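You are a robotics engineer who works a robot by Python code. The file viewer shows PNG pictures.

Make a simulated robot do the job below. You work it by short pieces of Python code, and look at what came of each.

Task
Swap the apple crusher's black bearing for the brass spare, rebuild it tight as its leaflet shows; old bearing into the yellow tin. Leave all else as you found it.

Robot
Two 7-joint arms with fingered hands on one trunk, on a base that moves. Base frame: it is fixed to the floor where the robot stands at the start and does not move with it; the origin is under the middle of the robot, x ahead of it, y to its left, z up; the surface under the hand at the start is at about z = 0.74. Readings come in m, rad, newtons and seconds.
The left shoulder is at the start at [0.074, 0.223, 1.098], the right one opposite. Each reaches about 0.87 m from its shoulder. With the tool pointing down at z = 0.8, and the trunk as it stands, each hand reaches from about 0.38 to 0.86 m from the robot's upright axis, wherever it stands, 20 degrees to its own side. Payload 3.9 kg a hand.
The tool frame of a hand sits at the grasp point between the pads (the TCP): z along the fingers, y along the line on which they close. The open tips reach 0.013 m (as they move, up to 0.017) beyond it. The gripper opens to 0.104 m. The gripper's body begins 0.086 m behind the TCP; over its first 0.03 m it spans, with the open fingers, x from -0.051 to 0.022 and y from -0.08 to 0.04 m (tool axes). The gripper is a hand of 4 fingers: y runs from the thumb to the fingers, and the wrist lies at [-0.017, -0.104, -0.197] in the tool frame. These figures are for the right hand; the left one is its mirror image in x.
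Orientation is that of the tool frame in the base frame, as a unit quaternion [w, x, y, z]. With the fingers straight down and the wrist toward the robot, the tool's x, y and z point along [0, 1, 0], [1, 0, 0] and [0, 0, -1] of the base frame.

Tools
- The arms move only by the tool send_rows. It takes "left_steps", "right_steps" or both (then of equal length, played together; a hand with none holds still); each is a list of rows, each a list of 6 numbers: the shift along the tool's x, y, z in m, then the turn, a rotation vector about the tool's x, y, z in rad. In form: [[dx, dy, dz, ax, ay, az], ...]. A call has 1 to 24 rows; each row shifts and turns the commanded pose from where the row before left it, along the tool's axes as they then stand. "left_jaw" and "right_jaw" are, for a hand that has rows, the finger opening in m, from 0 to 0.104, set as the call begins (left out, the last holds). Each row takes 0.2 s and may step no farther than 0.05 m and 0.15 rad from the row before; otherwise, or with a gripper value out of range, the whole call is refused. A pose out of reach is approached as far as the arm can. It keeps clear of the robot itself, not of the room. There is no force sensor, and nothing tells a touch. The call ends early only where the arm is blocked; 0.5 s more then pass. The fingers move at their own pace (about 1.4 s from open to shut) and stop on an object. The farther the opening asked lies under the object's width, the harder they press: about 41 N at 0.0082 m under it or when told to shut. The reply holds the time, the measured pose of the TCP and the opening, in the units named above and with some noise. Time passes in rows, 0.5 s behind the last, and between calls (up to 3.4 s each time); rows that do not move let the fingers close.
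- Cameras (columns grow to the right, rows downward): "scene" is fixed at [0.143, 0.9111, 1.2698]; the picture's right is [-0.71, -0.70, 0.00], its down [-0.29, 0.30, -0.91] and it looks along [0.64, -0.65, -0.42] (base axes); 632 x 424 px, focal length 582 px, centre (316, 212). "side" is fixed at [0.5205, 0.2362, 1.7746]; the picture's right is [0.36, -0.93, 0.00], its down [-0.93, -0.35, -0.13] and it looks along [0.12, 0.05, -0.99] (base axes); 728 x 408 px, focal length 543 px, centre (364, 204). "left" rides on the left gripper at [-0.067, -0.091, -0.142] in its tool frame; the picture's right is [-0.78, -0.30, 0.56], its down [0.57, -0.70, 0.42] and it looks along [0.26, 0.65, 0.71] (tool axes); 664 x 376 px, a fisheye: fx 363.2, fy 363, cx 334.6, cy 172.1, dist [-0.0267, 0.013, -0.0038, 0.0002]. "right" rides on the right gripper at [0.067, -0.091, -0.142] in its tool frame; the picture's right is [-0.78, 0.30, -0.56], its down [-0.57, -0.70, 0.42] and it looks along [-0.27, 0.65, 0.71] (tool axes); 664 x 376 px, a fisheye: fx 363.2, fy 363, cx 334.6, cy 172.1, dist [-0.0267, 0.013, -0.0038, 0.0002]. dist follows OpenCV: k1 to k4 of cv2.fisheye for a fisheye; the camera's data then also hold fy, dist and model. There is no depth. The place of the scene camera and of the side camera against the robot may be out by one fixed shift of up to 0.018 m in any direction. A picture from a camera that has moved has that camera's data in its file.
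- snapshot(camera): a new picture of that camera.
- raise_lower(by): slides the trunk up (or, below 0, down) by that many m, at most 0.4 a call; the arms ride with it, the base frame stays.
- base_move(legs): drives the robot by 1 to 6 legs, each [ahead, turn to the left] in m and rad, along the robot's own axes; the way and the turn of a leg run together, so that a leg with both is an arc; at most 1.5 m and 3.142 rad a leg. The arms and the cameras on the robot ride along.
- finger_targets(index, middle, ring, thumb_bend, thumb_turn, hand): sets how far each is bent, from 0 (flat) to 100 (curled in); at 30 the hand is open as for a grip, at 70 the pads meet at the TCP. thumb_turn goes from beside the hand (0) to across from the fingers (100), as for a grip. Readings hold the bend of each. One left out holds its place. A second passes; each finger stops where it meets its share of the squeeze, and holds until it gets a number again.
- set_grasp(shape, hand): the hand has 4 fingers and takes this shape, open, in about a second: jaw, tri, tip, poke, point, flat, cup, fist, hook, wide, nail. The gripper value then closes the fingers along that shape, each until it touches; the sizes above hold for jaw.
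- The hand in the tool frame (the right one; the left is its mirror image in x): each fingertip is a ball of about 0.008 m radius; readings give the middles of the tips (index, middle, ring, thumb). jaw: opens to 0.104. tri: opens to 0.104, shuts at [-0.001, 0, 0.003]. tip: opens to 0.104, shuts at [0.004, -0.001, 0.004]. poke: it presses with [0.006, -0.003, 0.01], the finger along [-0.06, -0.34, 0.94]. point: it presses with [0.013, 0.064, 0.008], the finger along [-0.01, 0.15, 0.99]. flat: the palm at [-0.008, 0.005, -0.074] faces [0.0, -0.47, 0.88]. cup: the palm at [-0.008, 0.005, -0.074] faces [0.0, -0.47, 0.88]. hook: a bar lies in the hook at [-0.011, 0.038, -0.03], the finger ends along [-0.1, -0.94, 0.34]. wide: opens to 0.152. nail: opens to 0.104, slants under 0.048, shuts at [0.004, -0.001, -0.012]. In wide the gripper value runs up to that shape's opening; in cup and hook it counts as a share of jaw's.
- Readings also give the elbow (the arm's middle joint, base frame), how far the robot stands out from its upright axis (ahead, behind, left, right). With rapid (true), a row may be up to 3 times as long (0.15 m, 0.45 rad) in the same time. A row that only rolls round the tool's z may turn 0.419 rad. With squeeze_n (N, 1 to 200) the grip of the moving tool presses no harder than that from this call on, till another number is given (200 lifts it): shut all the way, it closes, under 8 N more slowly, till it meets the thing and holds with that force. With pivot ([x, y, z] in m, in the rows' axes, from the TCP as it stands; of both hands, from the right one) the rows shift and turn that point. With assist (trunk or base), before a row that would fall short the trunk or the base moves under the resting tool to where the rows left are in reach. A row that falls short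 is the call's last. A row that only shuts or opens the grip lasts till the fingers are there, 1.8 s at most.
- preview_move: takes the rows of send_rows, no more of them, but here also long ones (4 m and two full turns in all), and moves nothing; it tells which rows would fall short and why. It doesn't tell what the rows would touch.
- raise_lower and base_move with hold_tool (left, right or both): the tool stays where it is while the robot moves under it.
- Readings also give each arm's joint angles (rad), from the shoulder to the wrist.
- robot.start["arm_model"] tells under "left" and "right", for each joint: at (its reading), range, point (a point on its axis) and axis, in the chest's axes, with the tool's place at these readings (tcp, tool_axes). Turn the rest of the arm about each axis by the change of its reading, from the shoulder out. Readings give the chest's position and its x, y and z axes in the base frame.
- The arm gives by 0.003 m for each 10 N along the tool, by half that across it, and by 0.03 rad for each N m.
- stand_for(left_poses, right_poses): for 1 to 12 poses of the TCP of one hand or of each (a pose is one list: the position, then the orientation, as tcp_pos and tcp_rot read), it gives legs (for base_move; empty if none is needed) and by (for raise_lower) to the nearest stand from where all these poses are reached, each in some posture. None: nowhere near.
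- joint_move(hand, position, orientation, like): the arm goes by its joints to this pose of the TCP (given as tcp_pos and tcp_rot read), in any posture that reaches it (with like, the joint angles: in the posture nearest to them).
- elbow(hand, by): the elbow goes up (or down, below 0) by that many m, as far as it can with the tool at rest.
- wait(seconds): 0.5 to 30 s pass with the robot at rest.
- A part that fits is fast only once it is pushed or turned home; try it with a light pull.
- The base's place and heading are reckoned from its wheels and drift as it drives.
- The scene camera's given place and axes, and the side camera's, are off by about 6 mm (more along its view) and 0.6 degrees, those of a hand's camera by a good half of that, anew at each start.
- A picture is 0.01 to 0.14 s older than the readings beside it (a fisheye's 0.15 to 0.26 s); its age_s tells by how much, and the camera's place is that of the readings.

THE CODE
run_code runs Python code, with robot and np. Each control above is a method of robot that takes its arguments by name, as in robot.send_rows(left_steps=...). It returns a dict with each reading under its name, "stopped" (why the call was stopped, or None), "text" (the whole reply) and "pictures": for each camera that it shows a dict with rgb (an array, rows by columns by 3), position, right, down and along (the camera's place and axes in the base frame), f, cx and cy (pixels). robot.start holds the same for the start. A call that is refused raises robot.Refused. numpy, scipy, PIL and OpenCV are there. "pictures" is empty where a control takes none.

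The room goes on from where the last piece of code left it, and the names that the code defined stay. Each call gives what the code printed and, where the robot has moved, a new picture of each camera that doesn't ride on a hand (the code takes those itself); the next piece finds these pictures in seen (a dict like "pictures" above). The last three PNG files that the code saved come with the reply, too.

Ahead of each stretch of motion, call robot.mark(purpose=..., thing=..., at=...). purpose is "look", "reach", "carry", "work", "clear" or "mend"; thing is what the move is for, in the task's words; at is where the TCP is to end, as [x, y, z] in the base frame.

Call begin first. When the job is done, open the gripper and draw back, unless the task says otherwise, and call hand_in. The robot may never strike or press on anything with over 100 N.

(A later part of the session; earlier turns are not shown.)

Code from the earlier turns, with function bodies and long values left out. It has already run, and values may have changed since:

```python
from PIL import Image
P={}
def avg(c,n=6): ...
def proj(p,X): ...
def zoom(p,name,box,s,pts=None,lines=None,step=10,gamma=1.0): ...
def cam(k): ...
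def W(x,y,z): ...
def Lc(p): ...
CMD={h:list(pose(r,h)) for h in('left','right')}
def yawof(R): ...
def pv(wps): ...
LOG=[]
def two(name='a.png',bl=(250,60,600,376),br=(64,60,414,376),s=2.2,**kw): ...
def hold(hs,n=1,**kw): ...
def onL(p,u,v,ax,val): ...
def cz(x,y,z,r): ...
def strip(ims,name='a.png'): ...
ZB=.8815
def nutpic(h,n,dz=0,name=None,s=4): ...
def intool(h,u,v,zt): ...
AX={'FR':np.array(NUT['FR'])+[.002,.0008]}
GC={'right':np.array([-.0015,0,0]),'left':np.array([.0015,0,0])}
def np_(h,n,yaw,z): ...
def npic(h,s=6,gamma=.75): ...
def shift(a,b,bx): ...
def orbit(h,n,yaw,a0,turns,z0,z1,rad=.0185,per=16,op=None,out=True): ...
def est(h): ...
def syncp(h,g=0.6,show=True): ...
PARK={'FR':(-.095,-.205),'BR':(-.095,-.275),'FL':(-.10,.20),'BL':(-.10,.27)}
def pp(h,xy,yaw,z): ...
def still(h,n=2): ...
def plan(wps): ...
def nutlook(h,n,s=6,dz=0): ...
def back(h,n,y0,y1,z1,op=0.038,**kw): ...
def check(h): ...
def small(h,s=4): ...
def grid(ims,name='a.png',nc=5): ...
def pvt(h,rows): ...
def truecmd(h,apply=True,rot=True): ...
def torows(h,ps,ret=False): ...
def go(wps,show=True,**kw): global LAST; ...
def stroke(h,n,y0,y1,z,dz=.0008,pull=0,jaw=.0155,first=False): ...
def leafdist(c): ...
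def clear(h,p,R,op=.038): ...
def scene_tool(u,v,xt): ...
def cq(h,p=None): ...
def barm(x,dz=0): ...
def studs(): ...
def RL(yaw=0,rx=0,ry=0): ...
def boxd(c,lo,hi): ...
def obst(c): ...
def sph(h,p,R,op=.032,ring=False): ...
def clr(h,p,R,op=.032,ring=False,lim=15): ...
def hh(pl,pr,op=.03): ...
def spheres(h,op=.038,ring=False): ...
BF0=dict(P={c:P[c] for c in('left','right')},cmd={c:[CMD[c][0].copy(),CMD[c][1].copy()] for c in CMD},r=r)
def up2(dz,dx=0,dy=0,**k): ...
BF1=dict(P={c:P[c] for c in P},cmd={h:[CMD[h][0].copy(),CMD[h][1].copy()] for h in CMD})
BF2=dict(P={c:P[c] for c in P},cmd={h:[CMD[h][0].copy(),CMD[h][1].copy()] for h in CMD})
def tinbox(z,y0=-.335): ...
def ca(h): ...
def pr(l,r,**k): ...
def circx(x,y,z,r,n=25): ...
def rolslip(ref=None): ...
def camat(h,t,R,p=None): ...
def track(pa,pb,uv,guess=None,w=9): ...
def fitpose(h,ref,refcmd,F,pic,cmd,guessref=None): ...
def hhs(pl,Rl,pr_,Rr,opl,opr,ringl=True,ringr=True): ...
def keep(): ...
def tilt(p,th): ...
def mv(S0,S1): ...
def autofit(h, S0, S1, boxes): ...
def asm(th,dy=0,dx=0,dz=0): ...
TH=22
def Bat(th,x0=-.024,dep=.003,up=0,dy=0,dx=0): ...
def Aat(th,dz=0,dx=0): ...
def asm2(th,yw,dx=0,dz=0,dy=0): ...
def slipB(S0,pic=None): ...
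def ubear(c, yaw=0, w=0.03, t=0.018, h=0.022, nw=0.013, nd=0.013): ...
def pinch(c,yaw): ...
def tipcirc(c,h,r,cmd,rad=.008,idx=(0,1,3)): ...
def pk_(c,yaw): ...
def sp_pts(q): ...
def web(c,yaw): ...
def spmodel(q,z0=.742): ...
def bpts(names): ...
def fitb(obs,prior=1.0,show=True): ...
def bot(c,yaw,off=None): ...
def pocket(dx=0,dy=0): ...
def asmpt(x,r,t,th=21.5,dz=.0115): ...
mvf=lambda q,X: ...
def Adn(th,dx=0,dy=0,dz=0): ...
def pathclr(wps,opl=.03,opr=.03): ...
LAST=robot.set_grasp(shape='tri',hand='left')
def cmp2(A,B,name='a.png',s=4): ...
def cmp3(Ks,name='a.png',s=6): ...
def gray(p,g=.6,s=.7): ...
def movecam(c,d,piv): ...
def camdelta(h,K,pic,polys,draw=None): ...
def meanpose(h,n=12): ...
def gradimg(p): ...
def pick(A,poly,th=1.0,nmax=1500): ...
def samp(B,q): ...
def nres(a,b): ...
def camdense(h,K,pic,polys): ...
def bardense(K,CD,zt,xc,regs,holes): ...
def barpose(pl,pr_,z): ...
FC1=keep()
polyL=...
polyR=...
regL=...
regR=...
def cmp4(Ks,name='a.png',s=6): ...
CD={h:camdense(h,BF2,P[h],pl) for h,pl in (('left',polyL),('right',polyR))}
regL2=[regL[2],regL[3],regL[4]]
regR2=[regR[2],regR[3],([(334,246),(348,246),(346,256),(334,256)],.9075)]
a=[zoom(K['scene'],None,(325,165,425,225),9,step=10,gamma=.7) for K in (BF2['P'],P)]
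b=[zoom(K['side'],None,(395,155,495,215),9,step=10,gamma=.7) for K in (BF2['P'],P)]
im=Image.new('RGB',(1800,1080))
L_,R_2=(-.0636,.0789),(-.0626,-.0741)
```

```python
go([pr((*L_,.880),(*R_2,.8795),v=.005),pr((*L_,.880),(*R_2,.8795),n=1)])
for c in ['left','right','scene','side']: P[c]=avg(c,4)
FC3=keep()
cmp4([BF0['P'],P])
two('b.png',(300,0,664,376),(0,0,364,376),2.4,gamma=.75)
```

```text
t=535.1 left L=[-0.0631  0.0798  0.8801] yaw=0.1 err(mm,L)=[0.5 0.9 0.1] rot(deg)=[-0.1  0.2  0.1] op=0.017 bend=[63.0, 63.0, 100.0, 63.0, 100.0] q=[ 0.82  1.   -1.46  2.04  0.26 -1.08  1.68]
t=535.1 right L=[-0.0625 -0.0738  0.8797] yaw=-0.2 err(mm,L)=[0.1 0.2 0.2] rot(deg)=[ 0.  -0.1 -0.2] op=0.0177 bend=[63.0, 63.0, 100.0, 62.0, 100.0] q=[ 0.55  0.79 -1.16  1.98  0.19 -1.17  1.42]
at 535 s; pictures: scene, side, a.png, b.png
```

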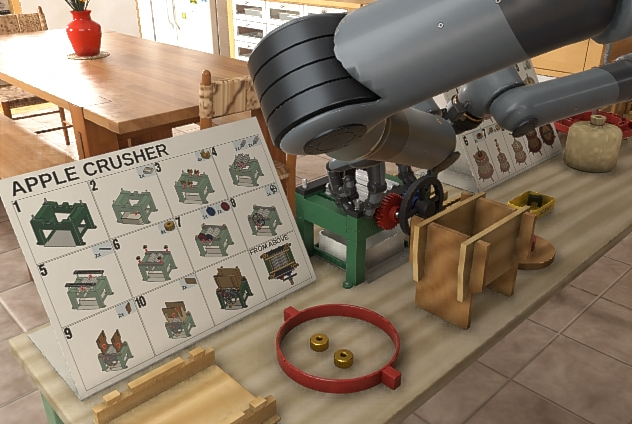

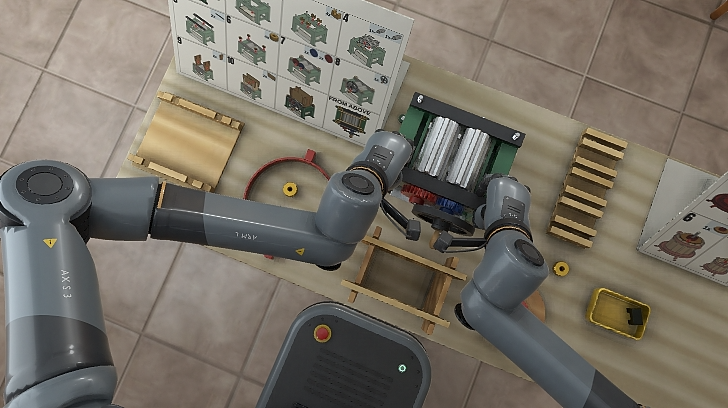

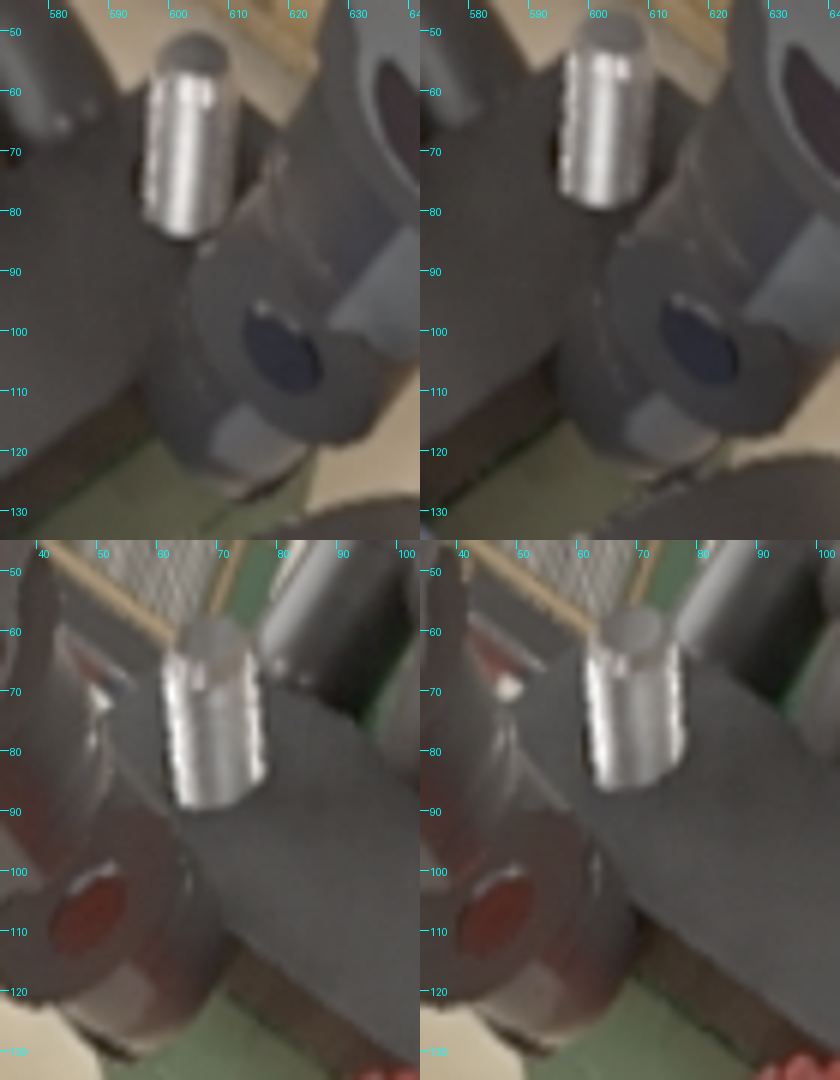

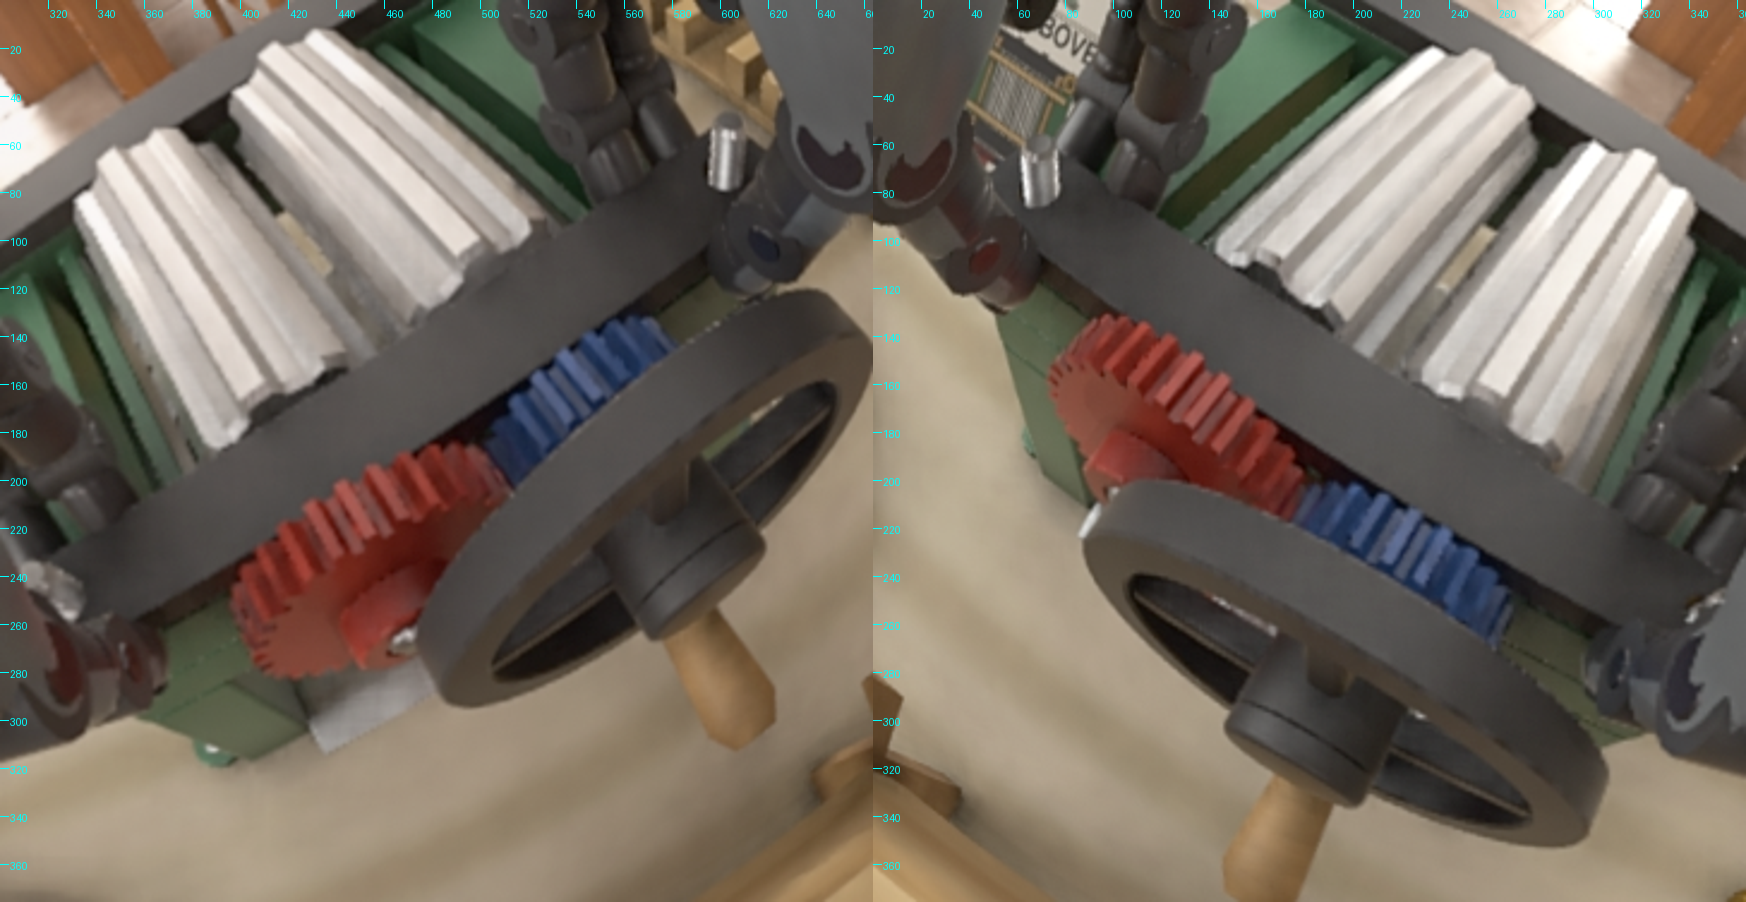

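```python
go([pr((*L_,.8787),(*R_2,.8782),n=1),pr((*L_,.8787),(*R_2,.8782),n=1)])
for c in ['left','right']: P[c]=avg(c,4)
FC4=keep(); cmp4([BF0['P'],FC3['P'],P])
prev=None
for t,d in LOG:
    if 40<t<352:
        s=''
        for h in ('left','right'):
            cur=(Lc(d[h][0]).round(4).tolist(),round(yawof(d[h][1])))
            if prev is None or prev[h]!=cur: s+=f' {h[0]}{cur}'
        prev={h:(Lc(d[h][0]).round(4).tolist(),round(yawof(d[h][1]))) for h in d}
        print(t,s)
print(GC,TH,PARK,AX)
```

```text
t=535.8 left L=[-0.0632  0.0798  0.8796] yaw=0.1 err(mm,L)=[0.4 0.9 0.9] rot(deg)=[-0.1  0.   0.1] op=0.017 bend=[63.0, 63.0, 100.0, 63.0, 100.0] q=[ 0.82  0.99 -1.46  2.04  0.25 -1.07  1.68]
t=535.8 right L=[-0.0624 -0.0739  0.8795] yaw=-0.2 err(mm,L)=[0.2 0.2 1.3] rot(deg)=[ 0.2 -0.1 -0.2] op=0.0177 bend=[64.0, 63.0, 100.0, 62.0, 100.0] q=[ 0.55  0.79 -1.16  1.98  0.19 -1.17  1.41]
41.2  l([-0.2404, 0.1402, 0.96], -80) r([-0.0647, -0.0861, 0.8905], -40)
46.3  r([-0.0647, -0.0861, 0.8915], 150)
47.6  r([-0.0697, -0.0711, 0.918], 150)
48.7  r([-0.0647, -0.0861, 0.92], 150)
51.7  r([-0.0647, -0.0861, 0.884], 90)
52.6  r([-0.0644, -0.0863, 0.8948], 90)
54.1 
56.3  r([-0.0644, -0.0863, 0.895], 140)
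58.6  r([-0.0624, -0.0855, 0.8953], -160)
63.3  r([-0.0612, -0.0851, 0.8953], -45)
64.4 
69.7  r([-0.063, -0.0875, 0.8963], 153)
74.1  r([-0.0612, -0.0851, 0.8953], -45)
75.4 
80.6  r([-0.063, -0.0875, 0.8963], 153)
84.7  r([-0.0612, -0.0851, 0.8958], -45)
86.2 
91.3  r([-0.0633, -0.0873, 0.8968], 140)
92.2  r([-0.0633, -0.0873, 0.901], 140)
96.4  r([-0.0612, -0.0851, 0.8975], -45)
100.2  r([-0.0554, -0.0935, 0.8985], -45)
104.1  r([-0.0612, -0.0851, 0.8975], -45)
108.0  r([-0.053, -0.096, 0.899], -45)
108.7  r([-0.0612, -0.0851, 0.8975], -45)
110.0  r([-0.061, -0.0853, 0.8977], -45)
115.0  r([-0.0633, -0.0873, 0.8985], 140)
115.8  r([-0.0633, -0.0873, 0.9025], 140)
116.7  r([-0.0633, -0.0873, 0.9065], 140)
120.9  r([-0.0965, -0.205, 0.7555], 90)
121.4  r([-0.0965, -0.205, 0.754], 90)
123.9  r([-0.0965, -0.205, 0.8], 90)
127.0  r([-0.0023, -0.1393, 0.9226], -14)
129.8  r([0.0679, -0.0861, 0.905], -80)
130.5  r([0.0681, -0.0855, 0.8952], -80)
131.8 
136.8  r([0.0625, -0.0878, 0.896], 105)
141.1  r([0.0681, -0.0855, 0.8959], -80)
142.4  r([0.0686, -0.0854, 0.8957], -80)
147.4  r([0.0625, -0.0878, 0.8967], 105)
151.8  r([0.0681, -0.0855, 0.8966], -80)
153.3  r([0.0684, -0.0858, 0.8963], -80)
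158.5  r([0.0625, -0.0878, 0.8974], 105)
162.9  r([0.0681, -0.0855, 0.8973], -80)
164.6  r([0.0688, -0.0862, 0.8963], -80)
169.6  r([0.0625, -0.0878, 0.8981], 105)
174.2  r([0.0681, -0.0855, 0.898], -80)
175.3  r([0.0678, -0.0855, 0.8976], -80)
180.4  r([0.0625, -0.0878, 0.8988], 105)
184.8  l([-0.2393, 0.1386, 0.9614], -80) r([0.0681, -0.0855, 0.8975], -80)
185.9 
191.3  r([0.0625, -0.0877, 0.8983], 105)
192.3  r([0.0625, -0.0877, 0.9023], 105)
196.9  r([0.0681, -0.0855, 0.898], -80)
198.6 
203.7  r([0.0624, -0.0878, 0.8988], 105)
208.5  r([0.0681, -0.0855, 0.8987], -80)
209.8 
215.0  r([0.0624, -0.0878, 0.8995], 105)
216.1  r([0.0624, -0.0878, 0.9035], 105)
220.3  r([-0.098, -0.2755, 0.7545], 90)
224.2  r([-0.12, -0.27, 0.94], 45)
226.5  l([-0.064, 0.0891, 0.955], -150)
231.5  l([-0.064, 0.0891, 0.908], -150)
232.3  l([-0.0636, 0.0874, 0.8955], -150)
233.6 
238.8  l([-0.0608, 0.0821, 0.8963], 45)
243.5  l([-0.0543, 0.0933, 0.897], 45)
247.2  l([-0.0608, 0.0821, 0.898], 45)
252.2  l([-0.0383, 0.1186, 0.898], 45)
257.3  l([-0.0608, 0.0821, 0.8985], 45)
258.8 
260.2  l([-0.0601, 0.0828, 0.903], 65)
264.5  l([-0.0641, 0.0872, 0.899], -140)
265.8 
270.7  l([-0.061, 0.0819, 0.8998], 40)
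271.5  l([-0.061, 0.082, 0.9038], 40)
275.0  l([-0.1443, 0.2061, 0.925], -42)
277.7  l([-0.2, 0.2555, 0.7548], -90)
283.3  l([0.0622, 0.0852, 0.908], -85)
284.1  l([0.0622, 0.086, 0.896], -85)
285.4 
287.8  l([0.0645, 0.0827, 0.8963], -5)
290.9  l([0.0622, 0.0859, 0.896], -85)
292.2 
294.7  l([0.0645, 0.0828, 0.8963], -5)
297.5  l([0.0626, 0.0842, 0.8965], -50)
302.6  l([0.097, 0.0586, 0.8973], -50)
307.5  l([0.0626, 0.0842, 0.898], -50)
311.8  l([0.0743, 0.0532, 0.8979], -50)
315.9  l([0.0964, 0.0588, 0.8984], -50)
320.0  l([0.086, 0.0792, 0.8988], -50)
324.3  l([0.0626, 0.0842, 0.899], -50)
325.6  l([0.0622, 0.0859, 0.8992], -85)
326.9 
329.4  l([0.0645, 0.0828, 0.9002], -5)
330.4  l([0.0645, 0.0828, 0.9042], -5)
333.5  l([-0.0884, 0.1751, 0.9264], -66)
336.4  l([-0.15, 0.2555, 0.7548], -90)
340.0  l([-0.15, 0.2199, 0.94], -50)
342.4  r([-0.0612, -0.072, 0.899], 0)
343.7  r([-0.062, -0.072, 0.8808], 0)
345.6 
347.2  r([-0.062, -0.072, 0.8908], 0)
348.5 
350.5 
{'right': array([-0.003 ,  0.0005,  0.    ]), 'left': array([0.003 , 0.0005, 0.    ])} 22 {'FR': (-0.095, -0.205), 'BR': (-0.095, -0.275), 'FL': (-0.197, 0.255), 'BL': (-0.147, 0.255)} {'FR': array([-0.0623, -0.0862]), 'BR': array([ 0.0652, -0.0865]), 'FL': array([-0.0625,  0.0846]), 'BL': array([0.0652, 0.0857])}
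at 536 s; pictures: scene, side, a.png
```

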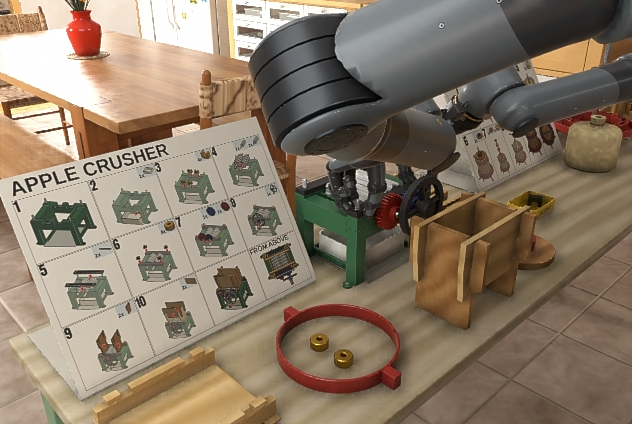

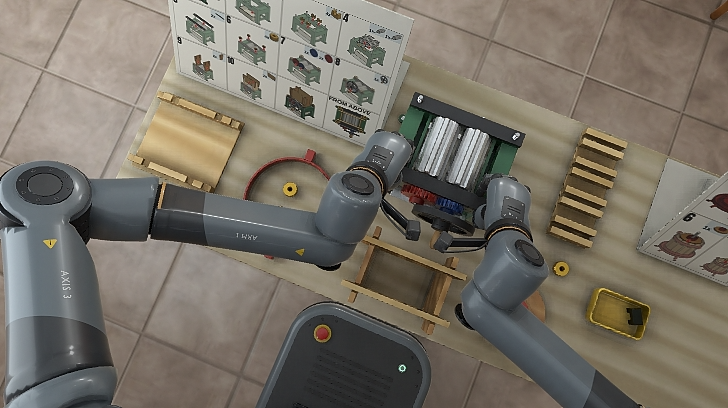

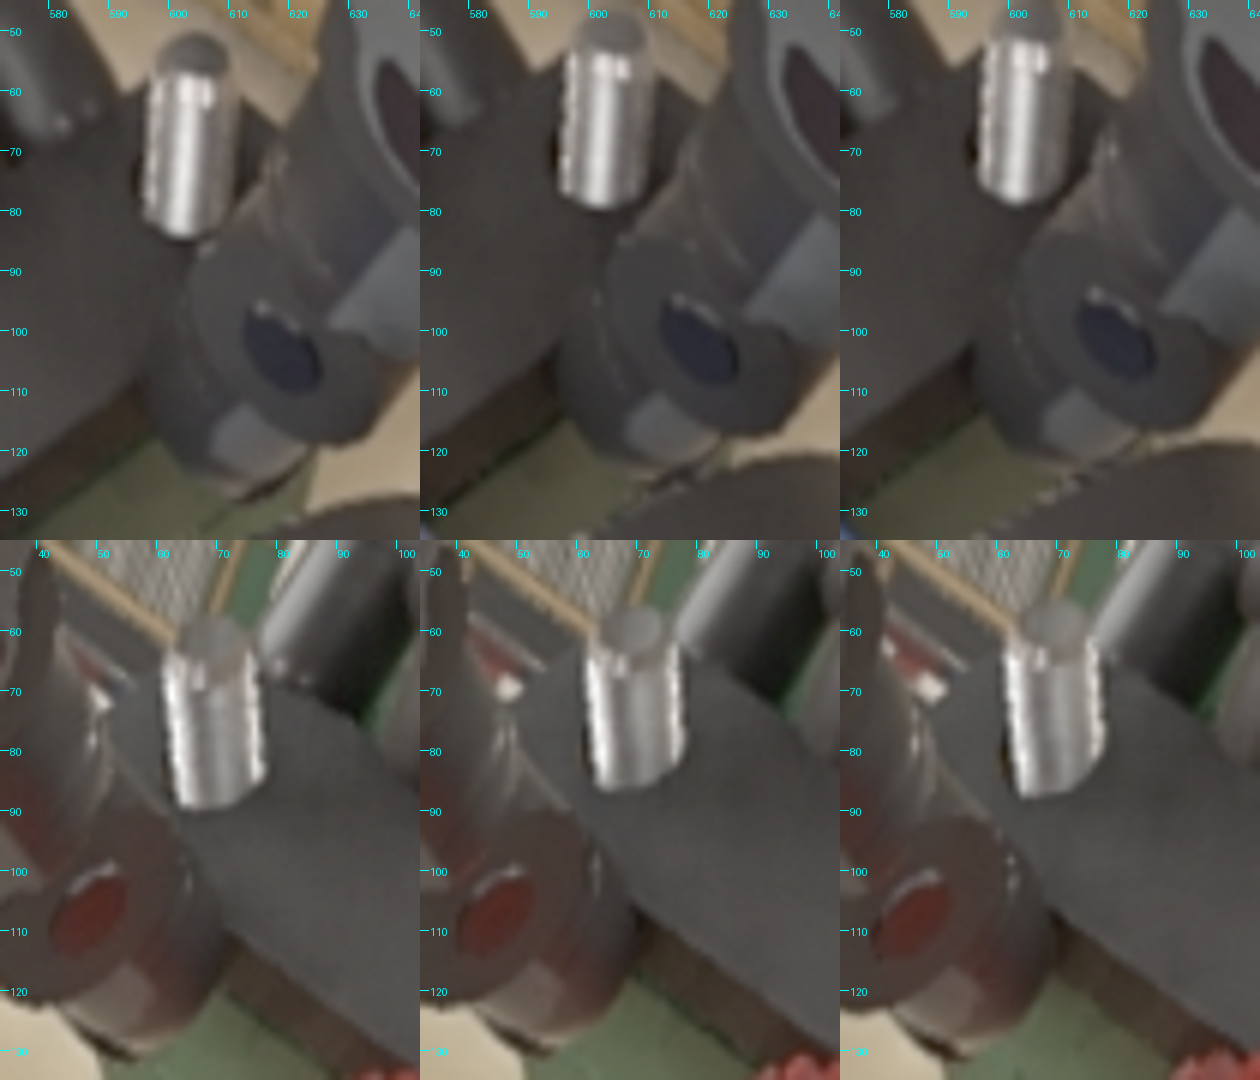

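```python
import linecache
TH={'right':np.array([0.0003,-0.0275,0]),'left':np.array([-0.0003,-0.0275,0])}
def par(wl,wr,align='start'):
    a=plan(wl)['left'] if wl else []; b=plan(wr)['right'] if wr else []
    n=max(len(a),len(b))
    def pad(x,h):
        if align=='start': return x+[x[-1] if x else tuple(CMD[h])]*(n-len(x))
        return [tuple(CMD[h])]*(n-len(x))+x
    a=pad(a,'left'); b=pad(b,'right')
    return [dict(left=tuple(l),right=tuple(r),v=.0501,w=.419,n=1) for l,r in zip(a,b)]
def obst2(q):
    # q local points -> distances
    def bx(lo,hi): return np.linalg.norm(np.maximum(np.maximum(np.array(lo)-q,q-np.array(hi)),0),axis=1)
    def cyl(x0,x1,y,r): return np.hypot(np.maximum(np.maximum(x0-q[:,0],q[:,0]-x1),0),np.maximum(np.hypot(q[:,1]-y,q[:,2]-.865)-r,0))
    return dict(barF=bx((-.0745,-.099,.87),(-.0503,.098,.8815)),barB=bx((.053,-.099,.87),(.0772,.098,.8815)),frame=bx((-.0745,-.099,.74),(.0772,.098,.8735)),rollL=cyl(-.049,.0505,.0274,.024),rollR=cyl(-.049,.0505,-.0274,.024),gearL=cyl(-.091,-.079,.0274,.032),gearR=cyl(-.091,-.079,-.0274,.028),wheel=cyl(-.1175,-.1055,-.0274,.054),hopper=bx((-.29,-.105,.74),(-.165,.105,.897)))
def c2(h,p,R,op=.038,lim=8):
    S=spheres(h,op); q=Lc(p+S[:,:3]@R.T); return {k:round(float((v-S[:,3]).min()*1000),1) for k,v in obst2(q).items() if (v-S[:,3]).min()*1000<lim}
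def c2w(h,wps,op=.038,lim=8):
    out={}
    for p,R in plan(wps)[h]:
        for k,v in c2(h,p,R,op,lim).items(): out[k]=min(out.get(k,99),v)
        if h=='left': out['leaflet']=min(out.get('leaflet',999),round(1000*clear(h,p,R,op=op)[0]))
    return out
def orbc(h,n,yaw,z=.8955):
    out={}
    for w in orbit(h,n,yaw,yaw+180,-1,z,z,rad=.0165,per=14):
        p,R=w[h]
        for k,v in c2(h,p,R).items(): out[k]=min(out.get(k,99),v)
        if h=='left': out['leaflet']=min(out.get('leaflet',999),round(1000*clear(h,p,R)[0]))
    return out
for h,n,ys in [('right','FR',(-45,-20,0,20)),('left','FL',(45,20,0,-20)),('left','BL',(-85,-70,-50,-30)),('right','BR',(70,50,30,0,-30))]:
    for y in ys: print(n,y,orbc(h,n,y))
for yl in(-5,-50,-85):
    print('BL',yl,[(yr,hhs(*np_('left','BL',yl,.897),*np_('right','FR',yr,.897),.038,.038)[0]) for yr in(-45,-20,0,45,90,120)])
for yl in(45,20,0,-45,-90):
    print('FL',yl,[(yr,hhs(*np_('left','FL',yl,.897),*np_('right','BR',yr,.897),.038,.038)[0]) for yr in(-45,-20,0,20,50,105)])
```

```text
FR -45 {'barF': 1.0}
FR -20 {'barF': 1.0}
FR 0 {'barF': 1.0}
FR 20 {'barF': 1.0, 'rollR': -1.2}
FL 45 {'barF': 1.0, 'leaflet': 45}
FL 20 {'barF': 1.0, 'leaflet': 41}
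FL 0 {'barF': 1.0, 'leaflet': 44}
FL -20 {'barF': 1.0, 'leaflet': 59, 'rollL': -2.0}
BL -85 {'barB': 1.0, 'rollL': -5.4, 'leaflet': 0}
BL -70 {'barB': 1.0, 'leaflet': 9, 'rollL': 1.2}
BL -50 {'barB': 1.0, 'leaflet': 12}
BL -30 {'barB': 1.0, 'leaflet': 4}
BR 70 {'barB': 1.0, 'rollR': 1.2}
BR 50 {'barB': 1.0}
BR 30 {'barB': 1.0}
BR 0 {'barB': 1.0}
BR -30 {'barB': 1.0}
BL -5 [(-45, -11), (-20, 36), (0, 64), (45, 58), (90, 58), (120, 46)]
BL -50 [(-45, 28), (-20, 70), (0, 113), (45, 122), (90, 119), (120, 130)]
BL -85 [(-45, 102), (-20, 121), (0, 106), (45, 97), (90, 92), (120, 112)]
FL 45 [(-45, -3), (-20, -15), (0, -1), (20, -25), (50, 27), (105, 102)]
FL 20 [(-45, 40), (-20, 32), (0, 43), (20, 30), (50, 69), (105, 118)]
FL 0 [(-45, 65), (-20, 43), (0, 57), (20, 71), (50, 113), (105, 102)]
FL -45 [(-45, 61), (-20, 42), (0, 50), (20, 83), (50, 122), (105, 89)]
FL -90 [(-45, 53), (-20, 31), (0, 50), (20, 85), (50, 119), (105, 83)]
at 536 s; pictures: none, as the robot has not moved
```

```python
PARK['FR']=(-.0935,-.2032); PARK['BR']=(-.0959,-.2727)
robot.mark(purpose='clear',thing='front black bar',at=W(-.063,.079,.92).tolist())
go([dict(left=(None,None),right=(None,None),n=2),pr((-.0625,.080,.915),(-.0615,-.076,.915),v=.018)],left_jaw=.029,right_jaw=.029,show=False)
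wl=[dict(left=(W(-.075,.11,.935),RL(-8,-3))),dict(left=pp('left',(-.135,.225),-48,.90),v=.04),dict(left=pp('left',PARK['BL'],-60,.83),v=.04),dict(left=pp('left',PARK['BL'],-60,.785),v=.025),still('left',1)]
wr=[dict(right=(W(-.066,-.105,.935),RL(8,4))),dict(right=pp('right',(-.088,-.195),55,.91),v=.04),dict(right=pp('right',PARK['FR'],85,.83),v=.04),dict(right=pp('right',PARK['FR'],90,.785),v=.025),still('right',1)]
print(c2w('left',wl),c2w('right',wr)); wp=par(wl,wr); print(pathclr(wp,.038,.038)); pv(wp)
robot.mark(purpose='reach',thing='brass knurled nuts (back left, front right)',at=pp('right',PARK['FR'],90,.755)[0].tolist())
go(wp,left_jaw=.038,right_jaw=.038)
def parklook(h,xy,s=7,z=.755):
    P[h]=avg(h,4); q=cq(h); c=proj(q,W(*xy,z)).astype(int); bx=(c[0]-50,c[1]-50,c[0]+50,c[1]+50)
    return zoom(q,None,bx,s,lines=[cz(*xy,z,.0135),cz(*xy,z,.0045)],gamma=.75)
strip([parklook('left',PARK['BL']),parklook('right',PARK['FR'])])
```

```text
{'leaflet': 102} {}
[68, 134, 201, 239, 267, 297, 323, 339, 339, 340, 339, 337, 337, 337]
14 every row is in reach
left fingertips at the last pose, as now bent (base frame): [[0.619, 0.421, 0.781], [0.636, 0.431, 0.781], [0.638, 0.467, 0.839], [0.605, 0.467, 0.782]]
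right fingertips at the last pose, as now bent (base frame): [[0.652, 0.01, 0.782], [0.672, 0.009, 0.782], [0.69, -0.02, 0.84], [0.66, -0.036, 0.783]]
t=541.8 left L=[-0.1497  0.2547  0.7845] yaw=-59.8 err(mm,L)=[ 0.   0.8 -0.5] rot(deg)=[0.2 0.1 0.2] op=0.0369 bend=[55.0, 55.0, 95.0, 56.0, 100.0] q=[ 1.01  1.38 -2.    1.92  0.92  0.04  0.13]
t=541.8 right L=[-0.0971 -0.2028  0.7859] yaw=89.9 err(mm,L)=[-0.6  0.8  0.9] rot(deg)=[ 0.1 -0.2 -0.1] op=0.0381 bend=[55.0, 55.0, 95.0, 55.0, 100.0] q=[ 0.77  1.05 -1.28  1.62  1.9  -0.74 -1.24]
at 542 s; pictures: scene, side, a.png
```

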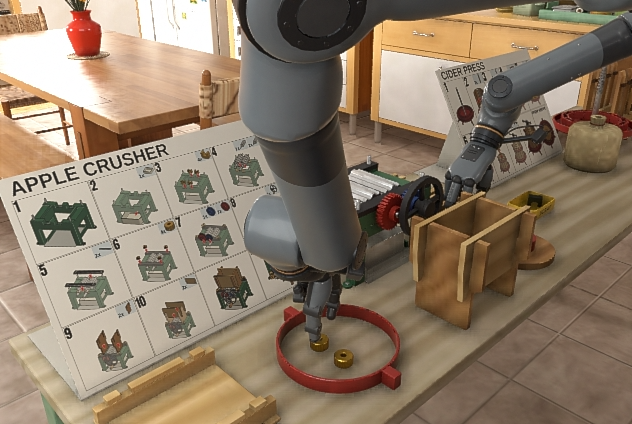

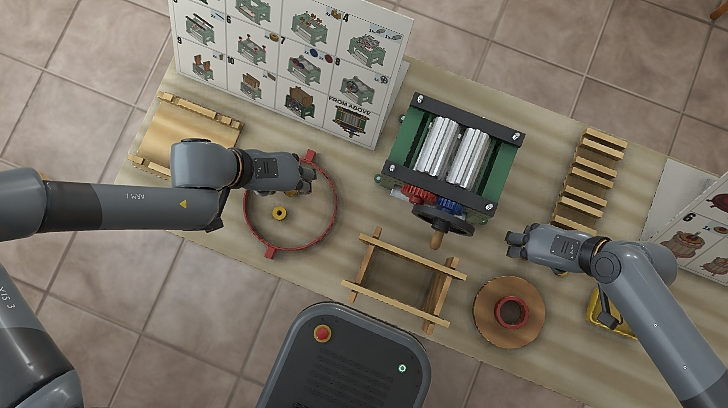

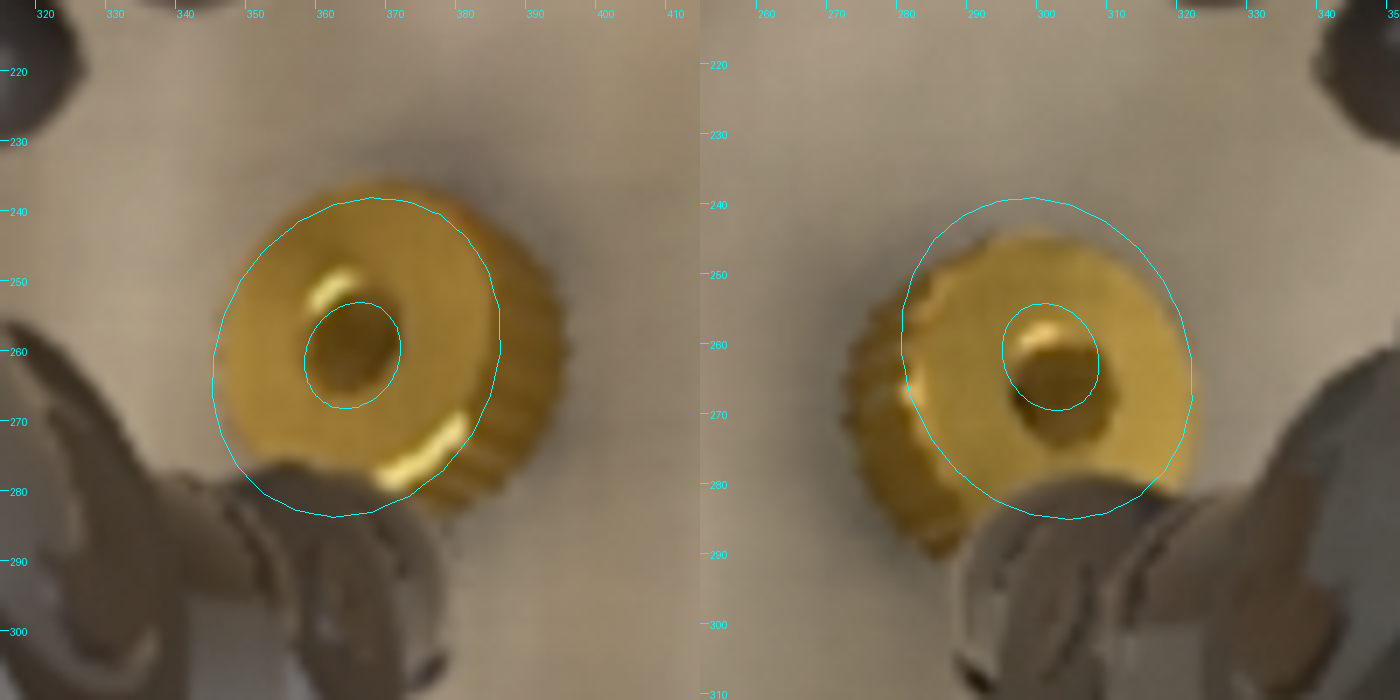

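```python
ql=onL(cq('left'),365.2,258.7,2,.755); qr=onL(cq('right'),303.4,267.0,2,.755); print(ql,qr)
PARK['BL']=tuple(ql[:2]); PARK['FR']=tuple(qr[:2])
def two_(l,r,**k): return dict(left=l,right=r,**k)
def still2(n=1): return dict(left=(None,None),right=(None,None),n=n)
go([two_(pp('left',PARK['BL'],-60,.7555),pp('right',PARK['FR'],90,.7555),v=.011),still2()],show=False)
IM=[small('left',5),small('right',5)]
hold(['left','right'],left_jaw=.0155,right_jaw=.0155)
IM+=[small('left',5),small('right',5)]; strip(IM)
check('left');check('right')
```

```text
[-0.1468  0.2538  0.755 ] [-0.0916 -0.2055  0.755 ]
t=544.3 left L=[-0.1498  0.2524  0.7559] yaw=-60.0 err(mm,L)=[-0.1 -0.3  0.4] rot(deg)=[ 0.1  0.1 -0. ] op=0.0198 bend=[65.0, 62.0, 99.0, 63.0, 100.0] q=[ 0.9   1.31 -1.92  1.83  0.92  0.05  0.11]
t=544.3 right L=[-0.0938 -0.2052  0.7558] yaw=89.9 err(mm,L)=[0.8 0.9 0.3] rot(deg)=[-0.  -0.2 -0.1] op=0.0192 bend=[65.0, 63.0, 98.0, 63.0, 100.0] q=[ 0.73  0.98 -1.27  1.51  1.9  -0.75 -1.32]
  t=544.3 err=[-0.1 -0.3  0.4] op=0.0198 tips=[[-7.7, 16.3], [11.0, 19.0], [0.7, -15.4]]
  t=544.3 err=[0.8 0.9 0.3] op=0.0192 tips=[[8.2, 16.3], [-11.1, 17.9], [0.1, -14.4]]
at 544 s; pictures: scene, side, a.png
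```

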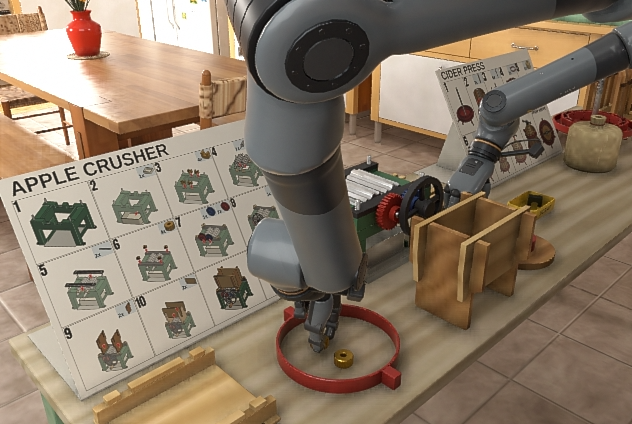

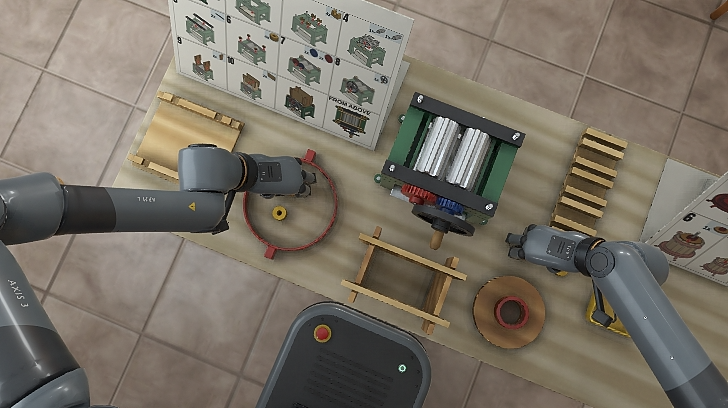

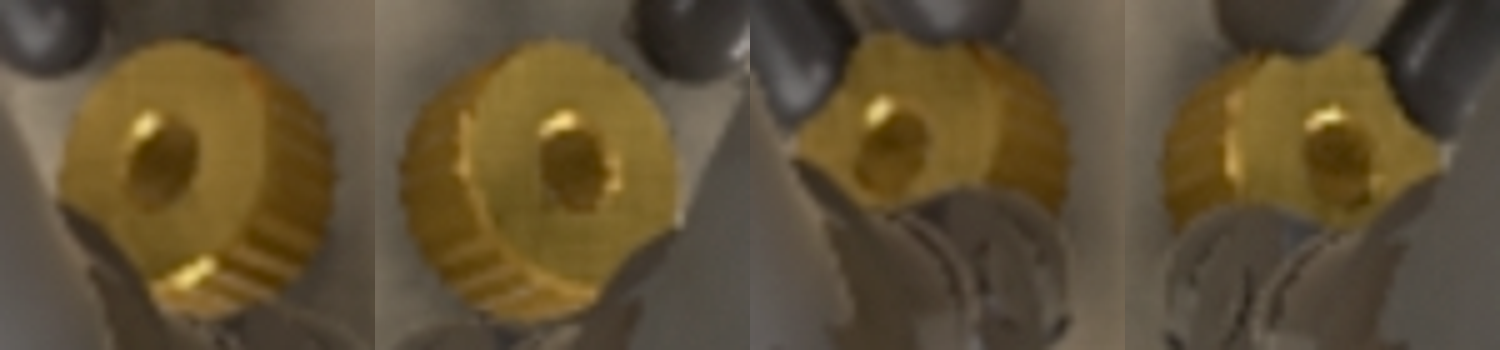

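```python
wl=[dict(left=pp('left',PARK['BL'],-60,.775),v=.01),dict(left=pp('left',(-.14,.24),-58,.87),v=.04),dict(left=pp('left',(-.11,.195),-50,.925),v=.04),dict(left=pp('left',(0,.095),-25,.935),v=.04),dict(left=np_('left','BL',-5,.93),v=.03),dict(left=np_('left','BL',-5,.915),v=.008),still('left',1)]
wr=[dict(right=pp('right',PARK['FR'],90,.775),v=.01),dict(right=pp('right',(-.088,-.195),90,.88),v=.035),dict(right=pp('right',(-.078,-.16),92,.925),v=.03),dict(right=np_('right','FR',100,.93),v=.025),dict(right=np_('right','FR',100,.915),v=.008),still('right',1)]
print(c2w('left',wl,.019),c2w('right',wr,.019)); wp=par(wl,wr); print(pathclr(wp,.02,.02)); pv(wp)
robot.mark(purpose='carry',thing='brass knurled nuts (back left, front right)',at=np_('right','FR',100,.899)[0].tolist())
go(wp)
def studlook(h,n,s=8):
    P[h]=avg(h,6); q=cq(h); bx=(280,210,380,310) if h=='right' else (290,210,390,310)
    return zoom(q,None,bx,s,lines=[cz(*AX[n],.896,.004),cz(*AX[n],ZB,.004)],gamma=.65)
strip([studlook('left','BL'),studlook('right','FR')])
two('b.png',(200,0,664,376),(0,0,464,376),2,gamma=.8)
```

```text
{'leaflet': 10} {}
[347, 347, 340, 333, 326, 301, 263, 221, 180, 146, 121, 92, 77, 62, 58, 53, 53]
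17 every row is in reach
left fingertips at the last pose, as now bent (base frame): [[0.842, 0.261, 0.912], [0.847, 0.28, 0.912], [0.823, 0.302, 0.975], [0.812, 0.273, 0.913]]
right fingertips at the last pose, as now bent (base frame): [[0.684, 0.118, 0.913], [0.702, 0.123, 0.913], [0.725, 0.101, 0.975], [0.696, 0.088, 0.914]]
t=548.2 left L=[0.0644 0.0836 0.9133] yaw=-4.7 err(mm,L)=[-0.   0.8 -1.7] rot(deg)=[0.  0.2 0.3] op=0.0197 bend=[65.0, 62.0, 100.0, 63.0, 100.0] q=[ 1.16  0.86 -1.57  1.67  0.62 -0.89  1.43]
t=548.2 right L=[-0.0643 -0.0873  0.9146] yaw=100.0 err(mm,L)=[ 0.9 -0.  -0.4] rot(deg)=[ 0.2 -0.1 -0. ] op=0.0191 bend=[65.0, 63.0, 100.0, 63.0, 100.0] q=[ 1.03  0.95 -1.24  1.73  1.86 -0.94 -1.  ]
at 548 s; pictures: scene, side, a.png, b.png
```

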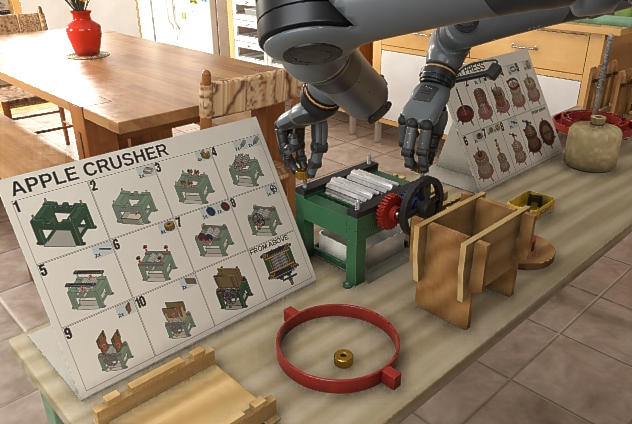

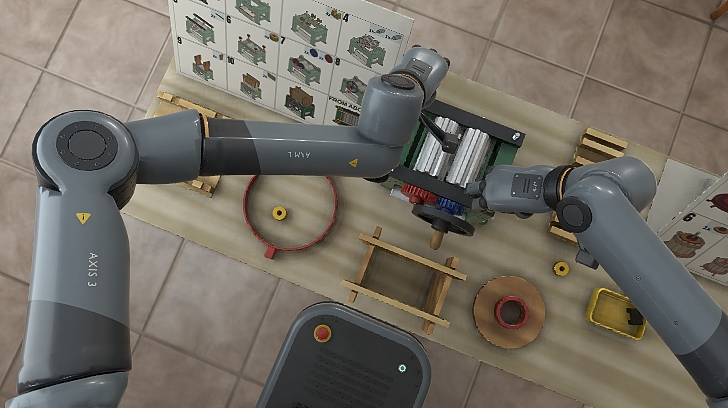

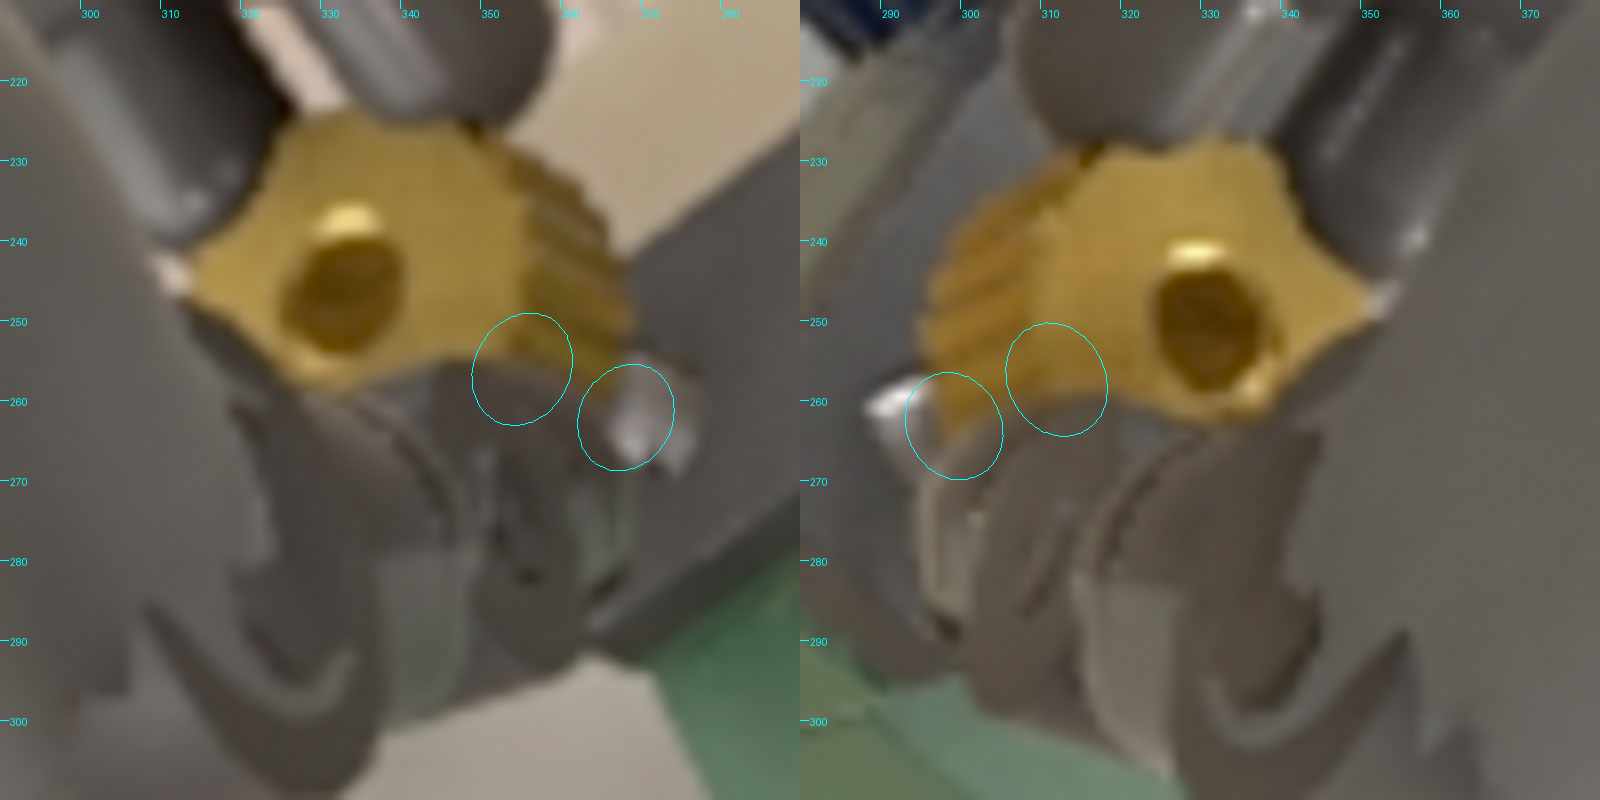

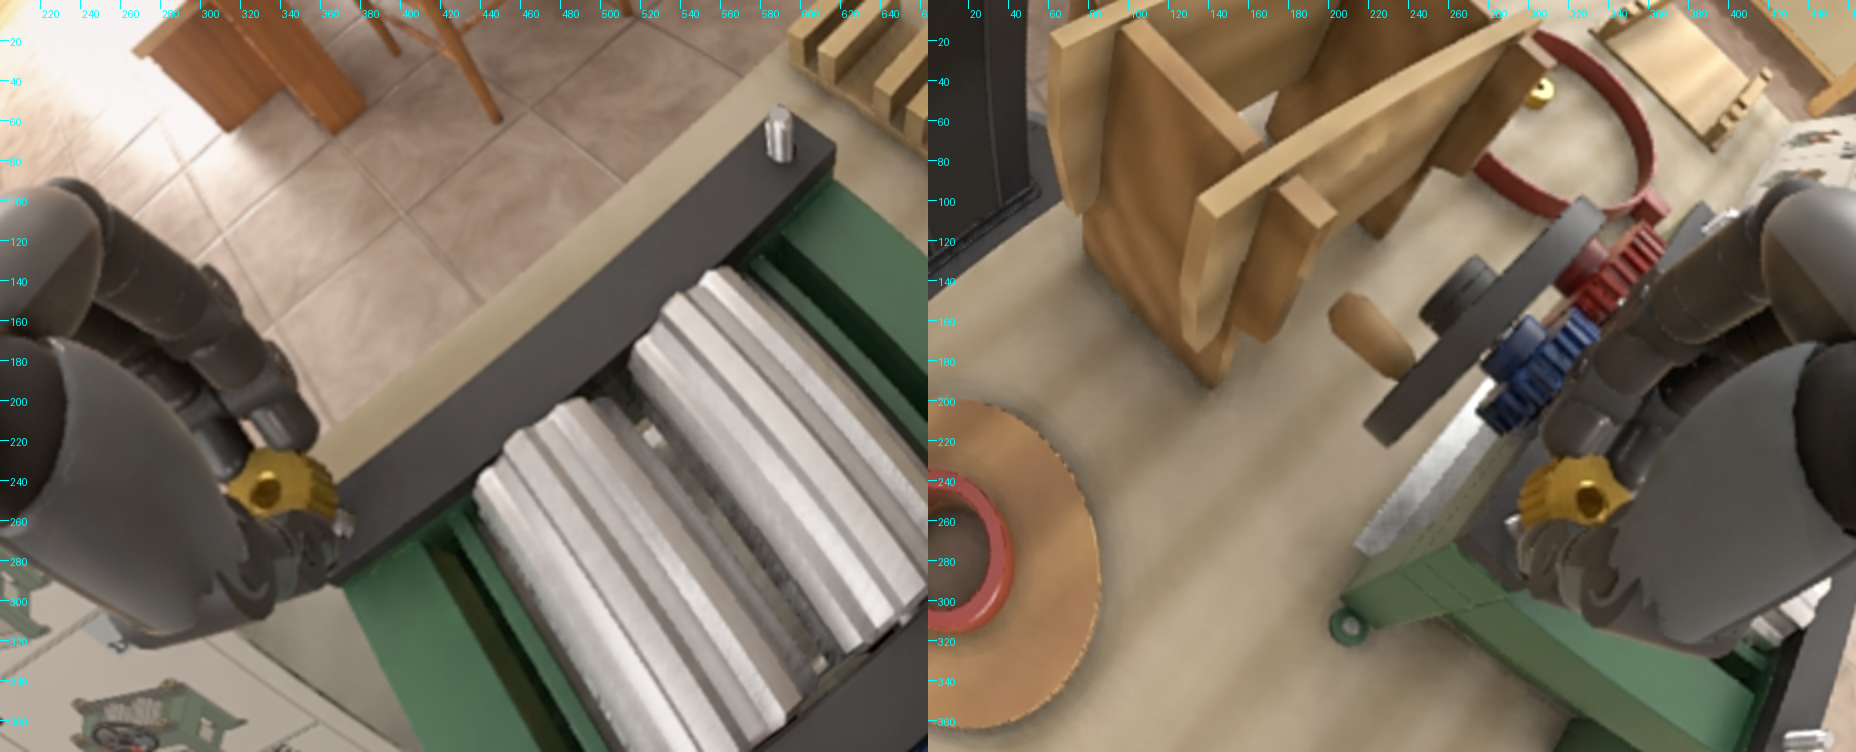

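```python
def circ3(h):
    t=np.array(LAST[h+'_fingertips'])[[0,1,3]]; A=2*(t[1:,:2]-t[0,:2]); b=(t[1:,:2]**2).sum(1)-(t[0,:2]**2).sum(); c=np.linalg.solve(A,b); return (c*1000).round(1),round(np.linalg.norm(t[0,:2]-c)*1000,1),(t[:,2]*1000).round(1)
for h,px in (('left',(332.6,245.8)),('right',(331.3,250.2))):
    print(h,circ3(h),[ (intool(h,*px,zt)*1000).round(1).tolist() for zt in(-.001,0,.001,.002)])
for c in ['scene','side']: P[c]=avg(c,8)
sc=dict(cam('scene5'),rgb=P['scene']['rgb'])
a=zoom(sc,None,(280,150,330,200),16,step=5,gamma=.8); b=zoom(sc,None,(395,140,445,190),16,step=5,gamma=.8)
strip([a,b],'a.png')
print(proj(sc,W(*AX['BL'],.896)),proj(sc,W(*AX['BL'],ZB)),proj(sc,W(*AX['BL'],.908)),proj(sc,W(*AX['FR'],.896)),proj(sc,W(*AX['FR'],.908)))
ims=[]
for h in CMD:
    q=cq(h); ims.append(zoom(q,None,(0,0,664,376),2.8,step=0,gamma=.8,lines=studs()+barm(-.0623)[:1]+barm(.0652)[:1]+barm(-.0623)[1:2]+barm(.0652)[1:2]))
ims[0].crop((800,0,1859,1052)).save('b.png'); ims[1].crop((500,200,1559,1052)).save('c.png')
```

```text
left (array([3. , 1.8]), np.float64(18.0), array([3.1, 2.9, 2. ])) [[4.0, 1.5, -1.0], [4.5, 2.1, 0.0], [5.0, 2.7, 1.0], [5.5, 3.4, 2.0]]
right (array([-2.4,  0.7]), np.float64(18.4), array([3. , 3.4, 1.5])) [[-2.8, -1.0, -1.0], [-3.2, -0.4, 0.0], [-3.7, 0.2, 1.0], [-4.2, 0.8, 2.0]]
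[304.5727 179.7883] [304.6828 187.3112] [304.4805 173.4944] [421.4893 173.6829] [421.9646 167.5016]
at 548 s; pictures: a.png, b.png, c.png
```

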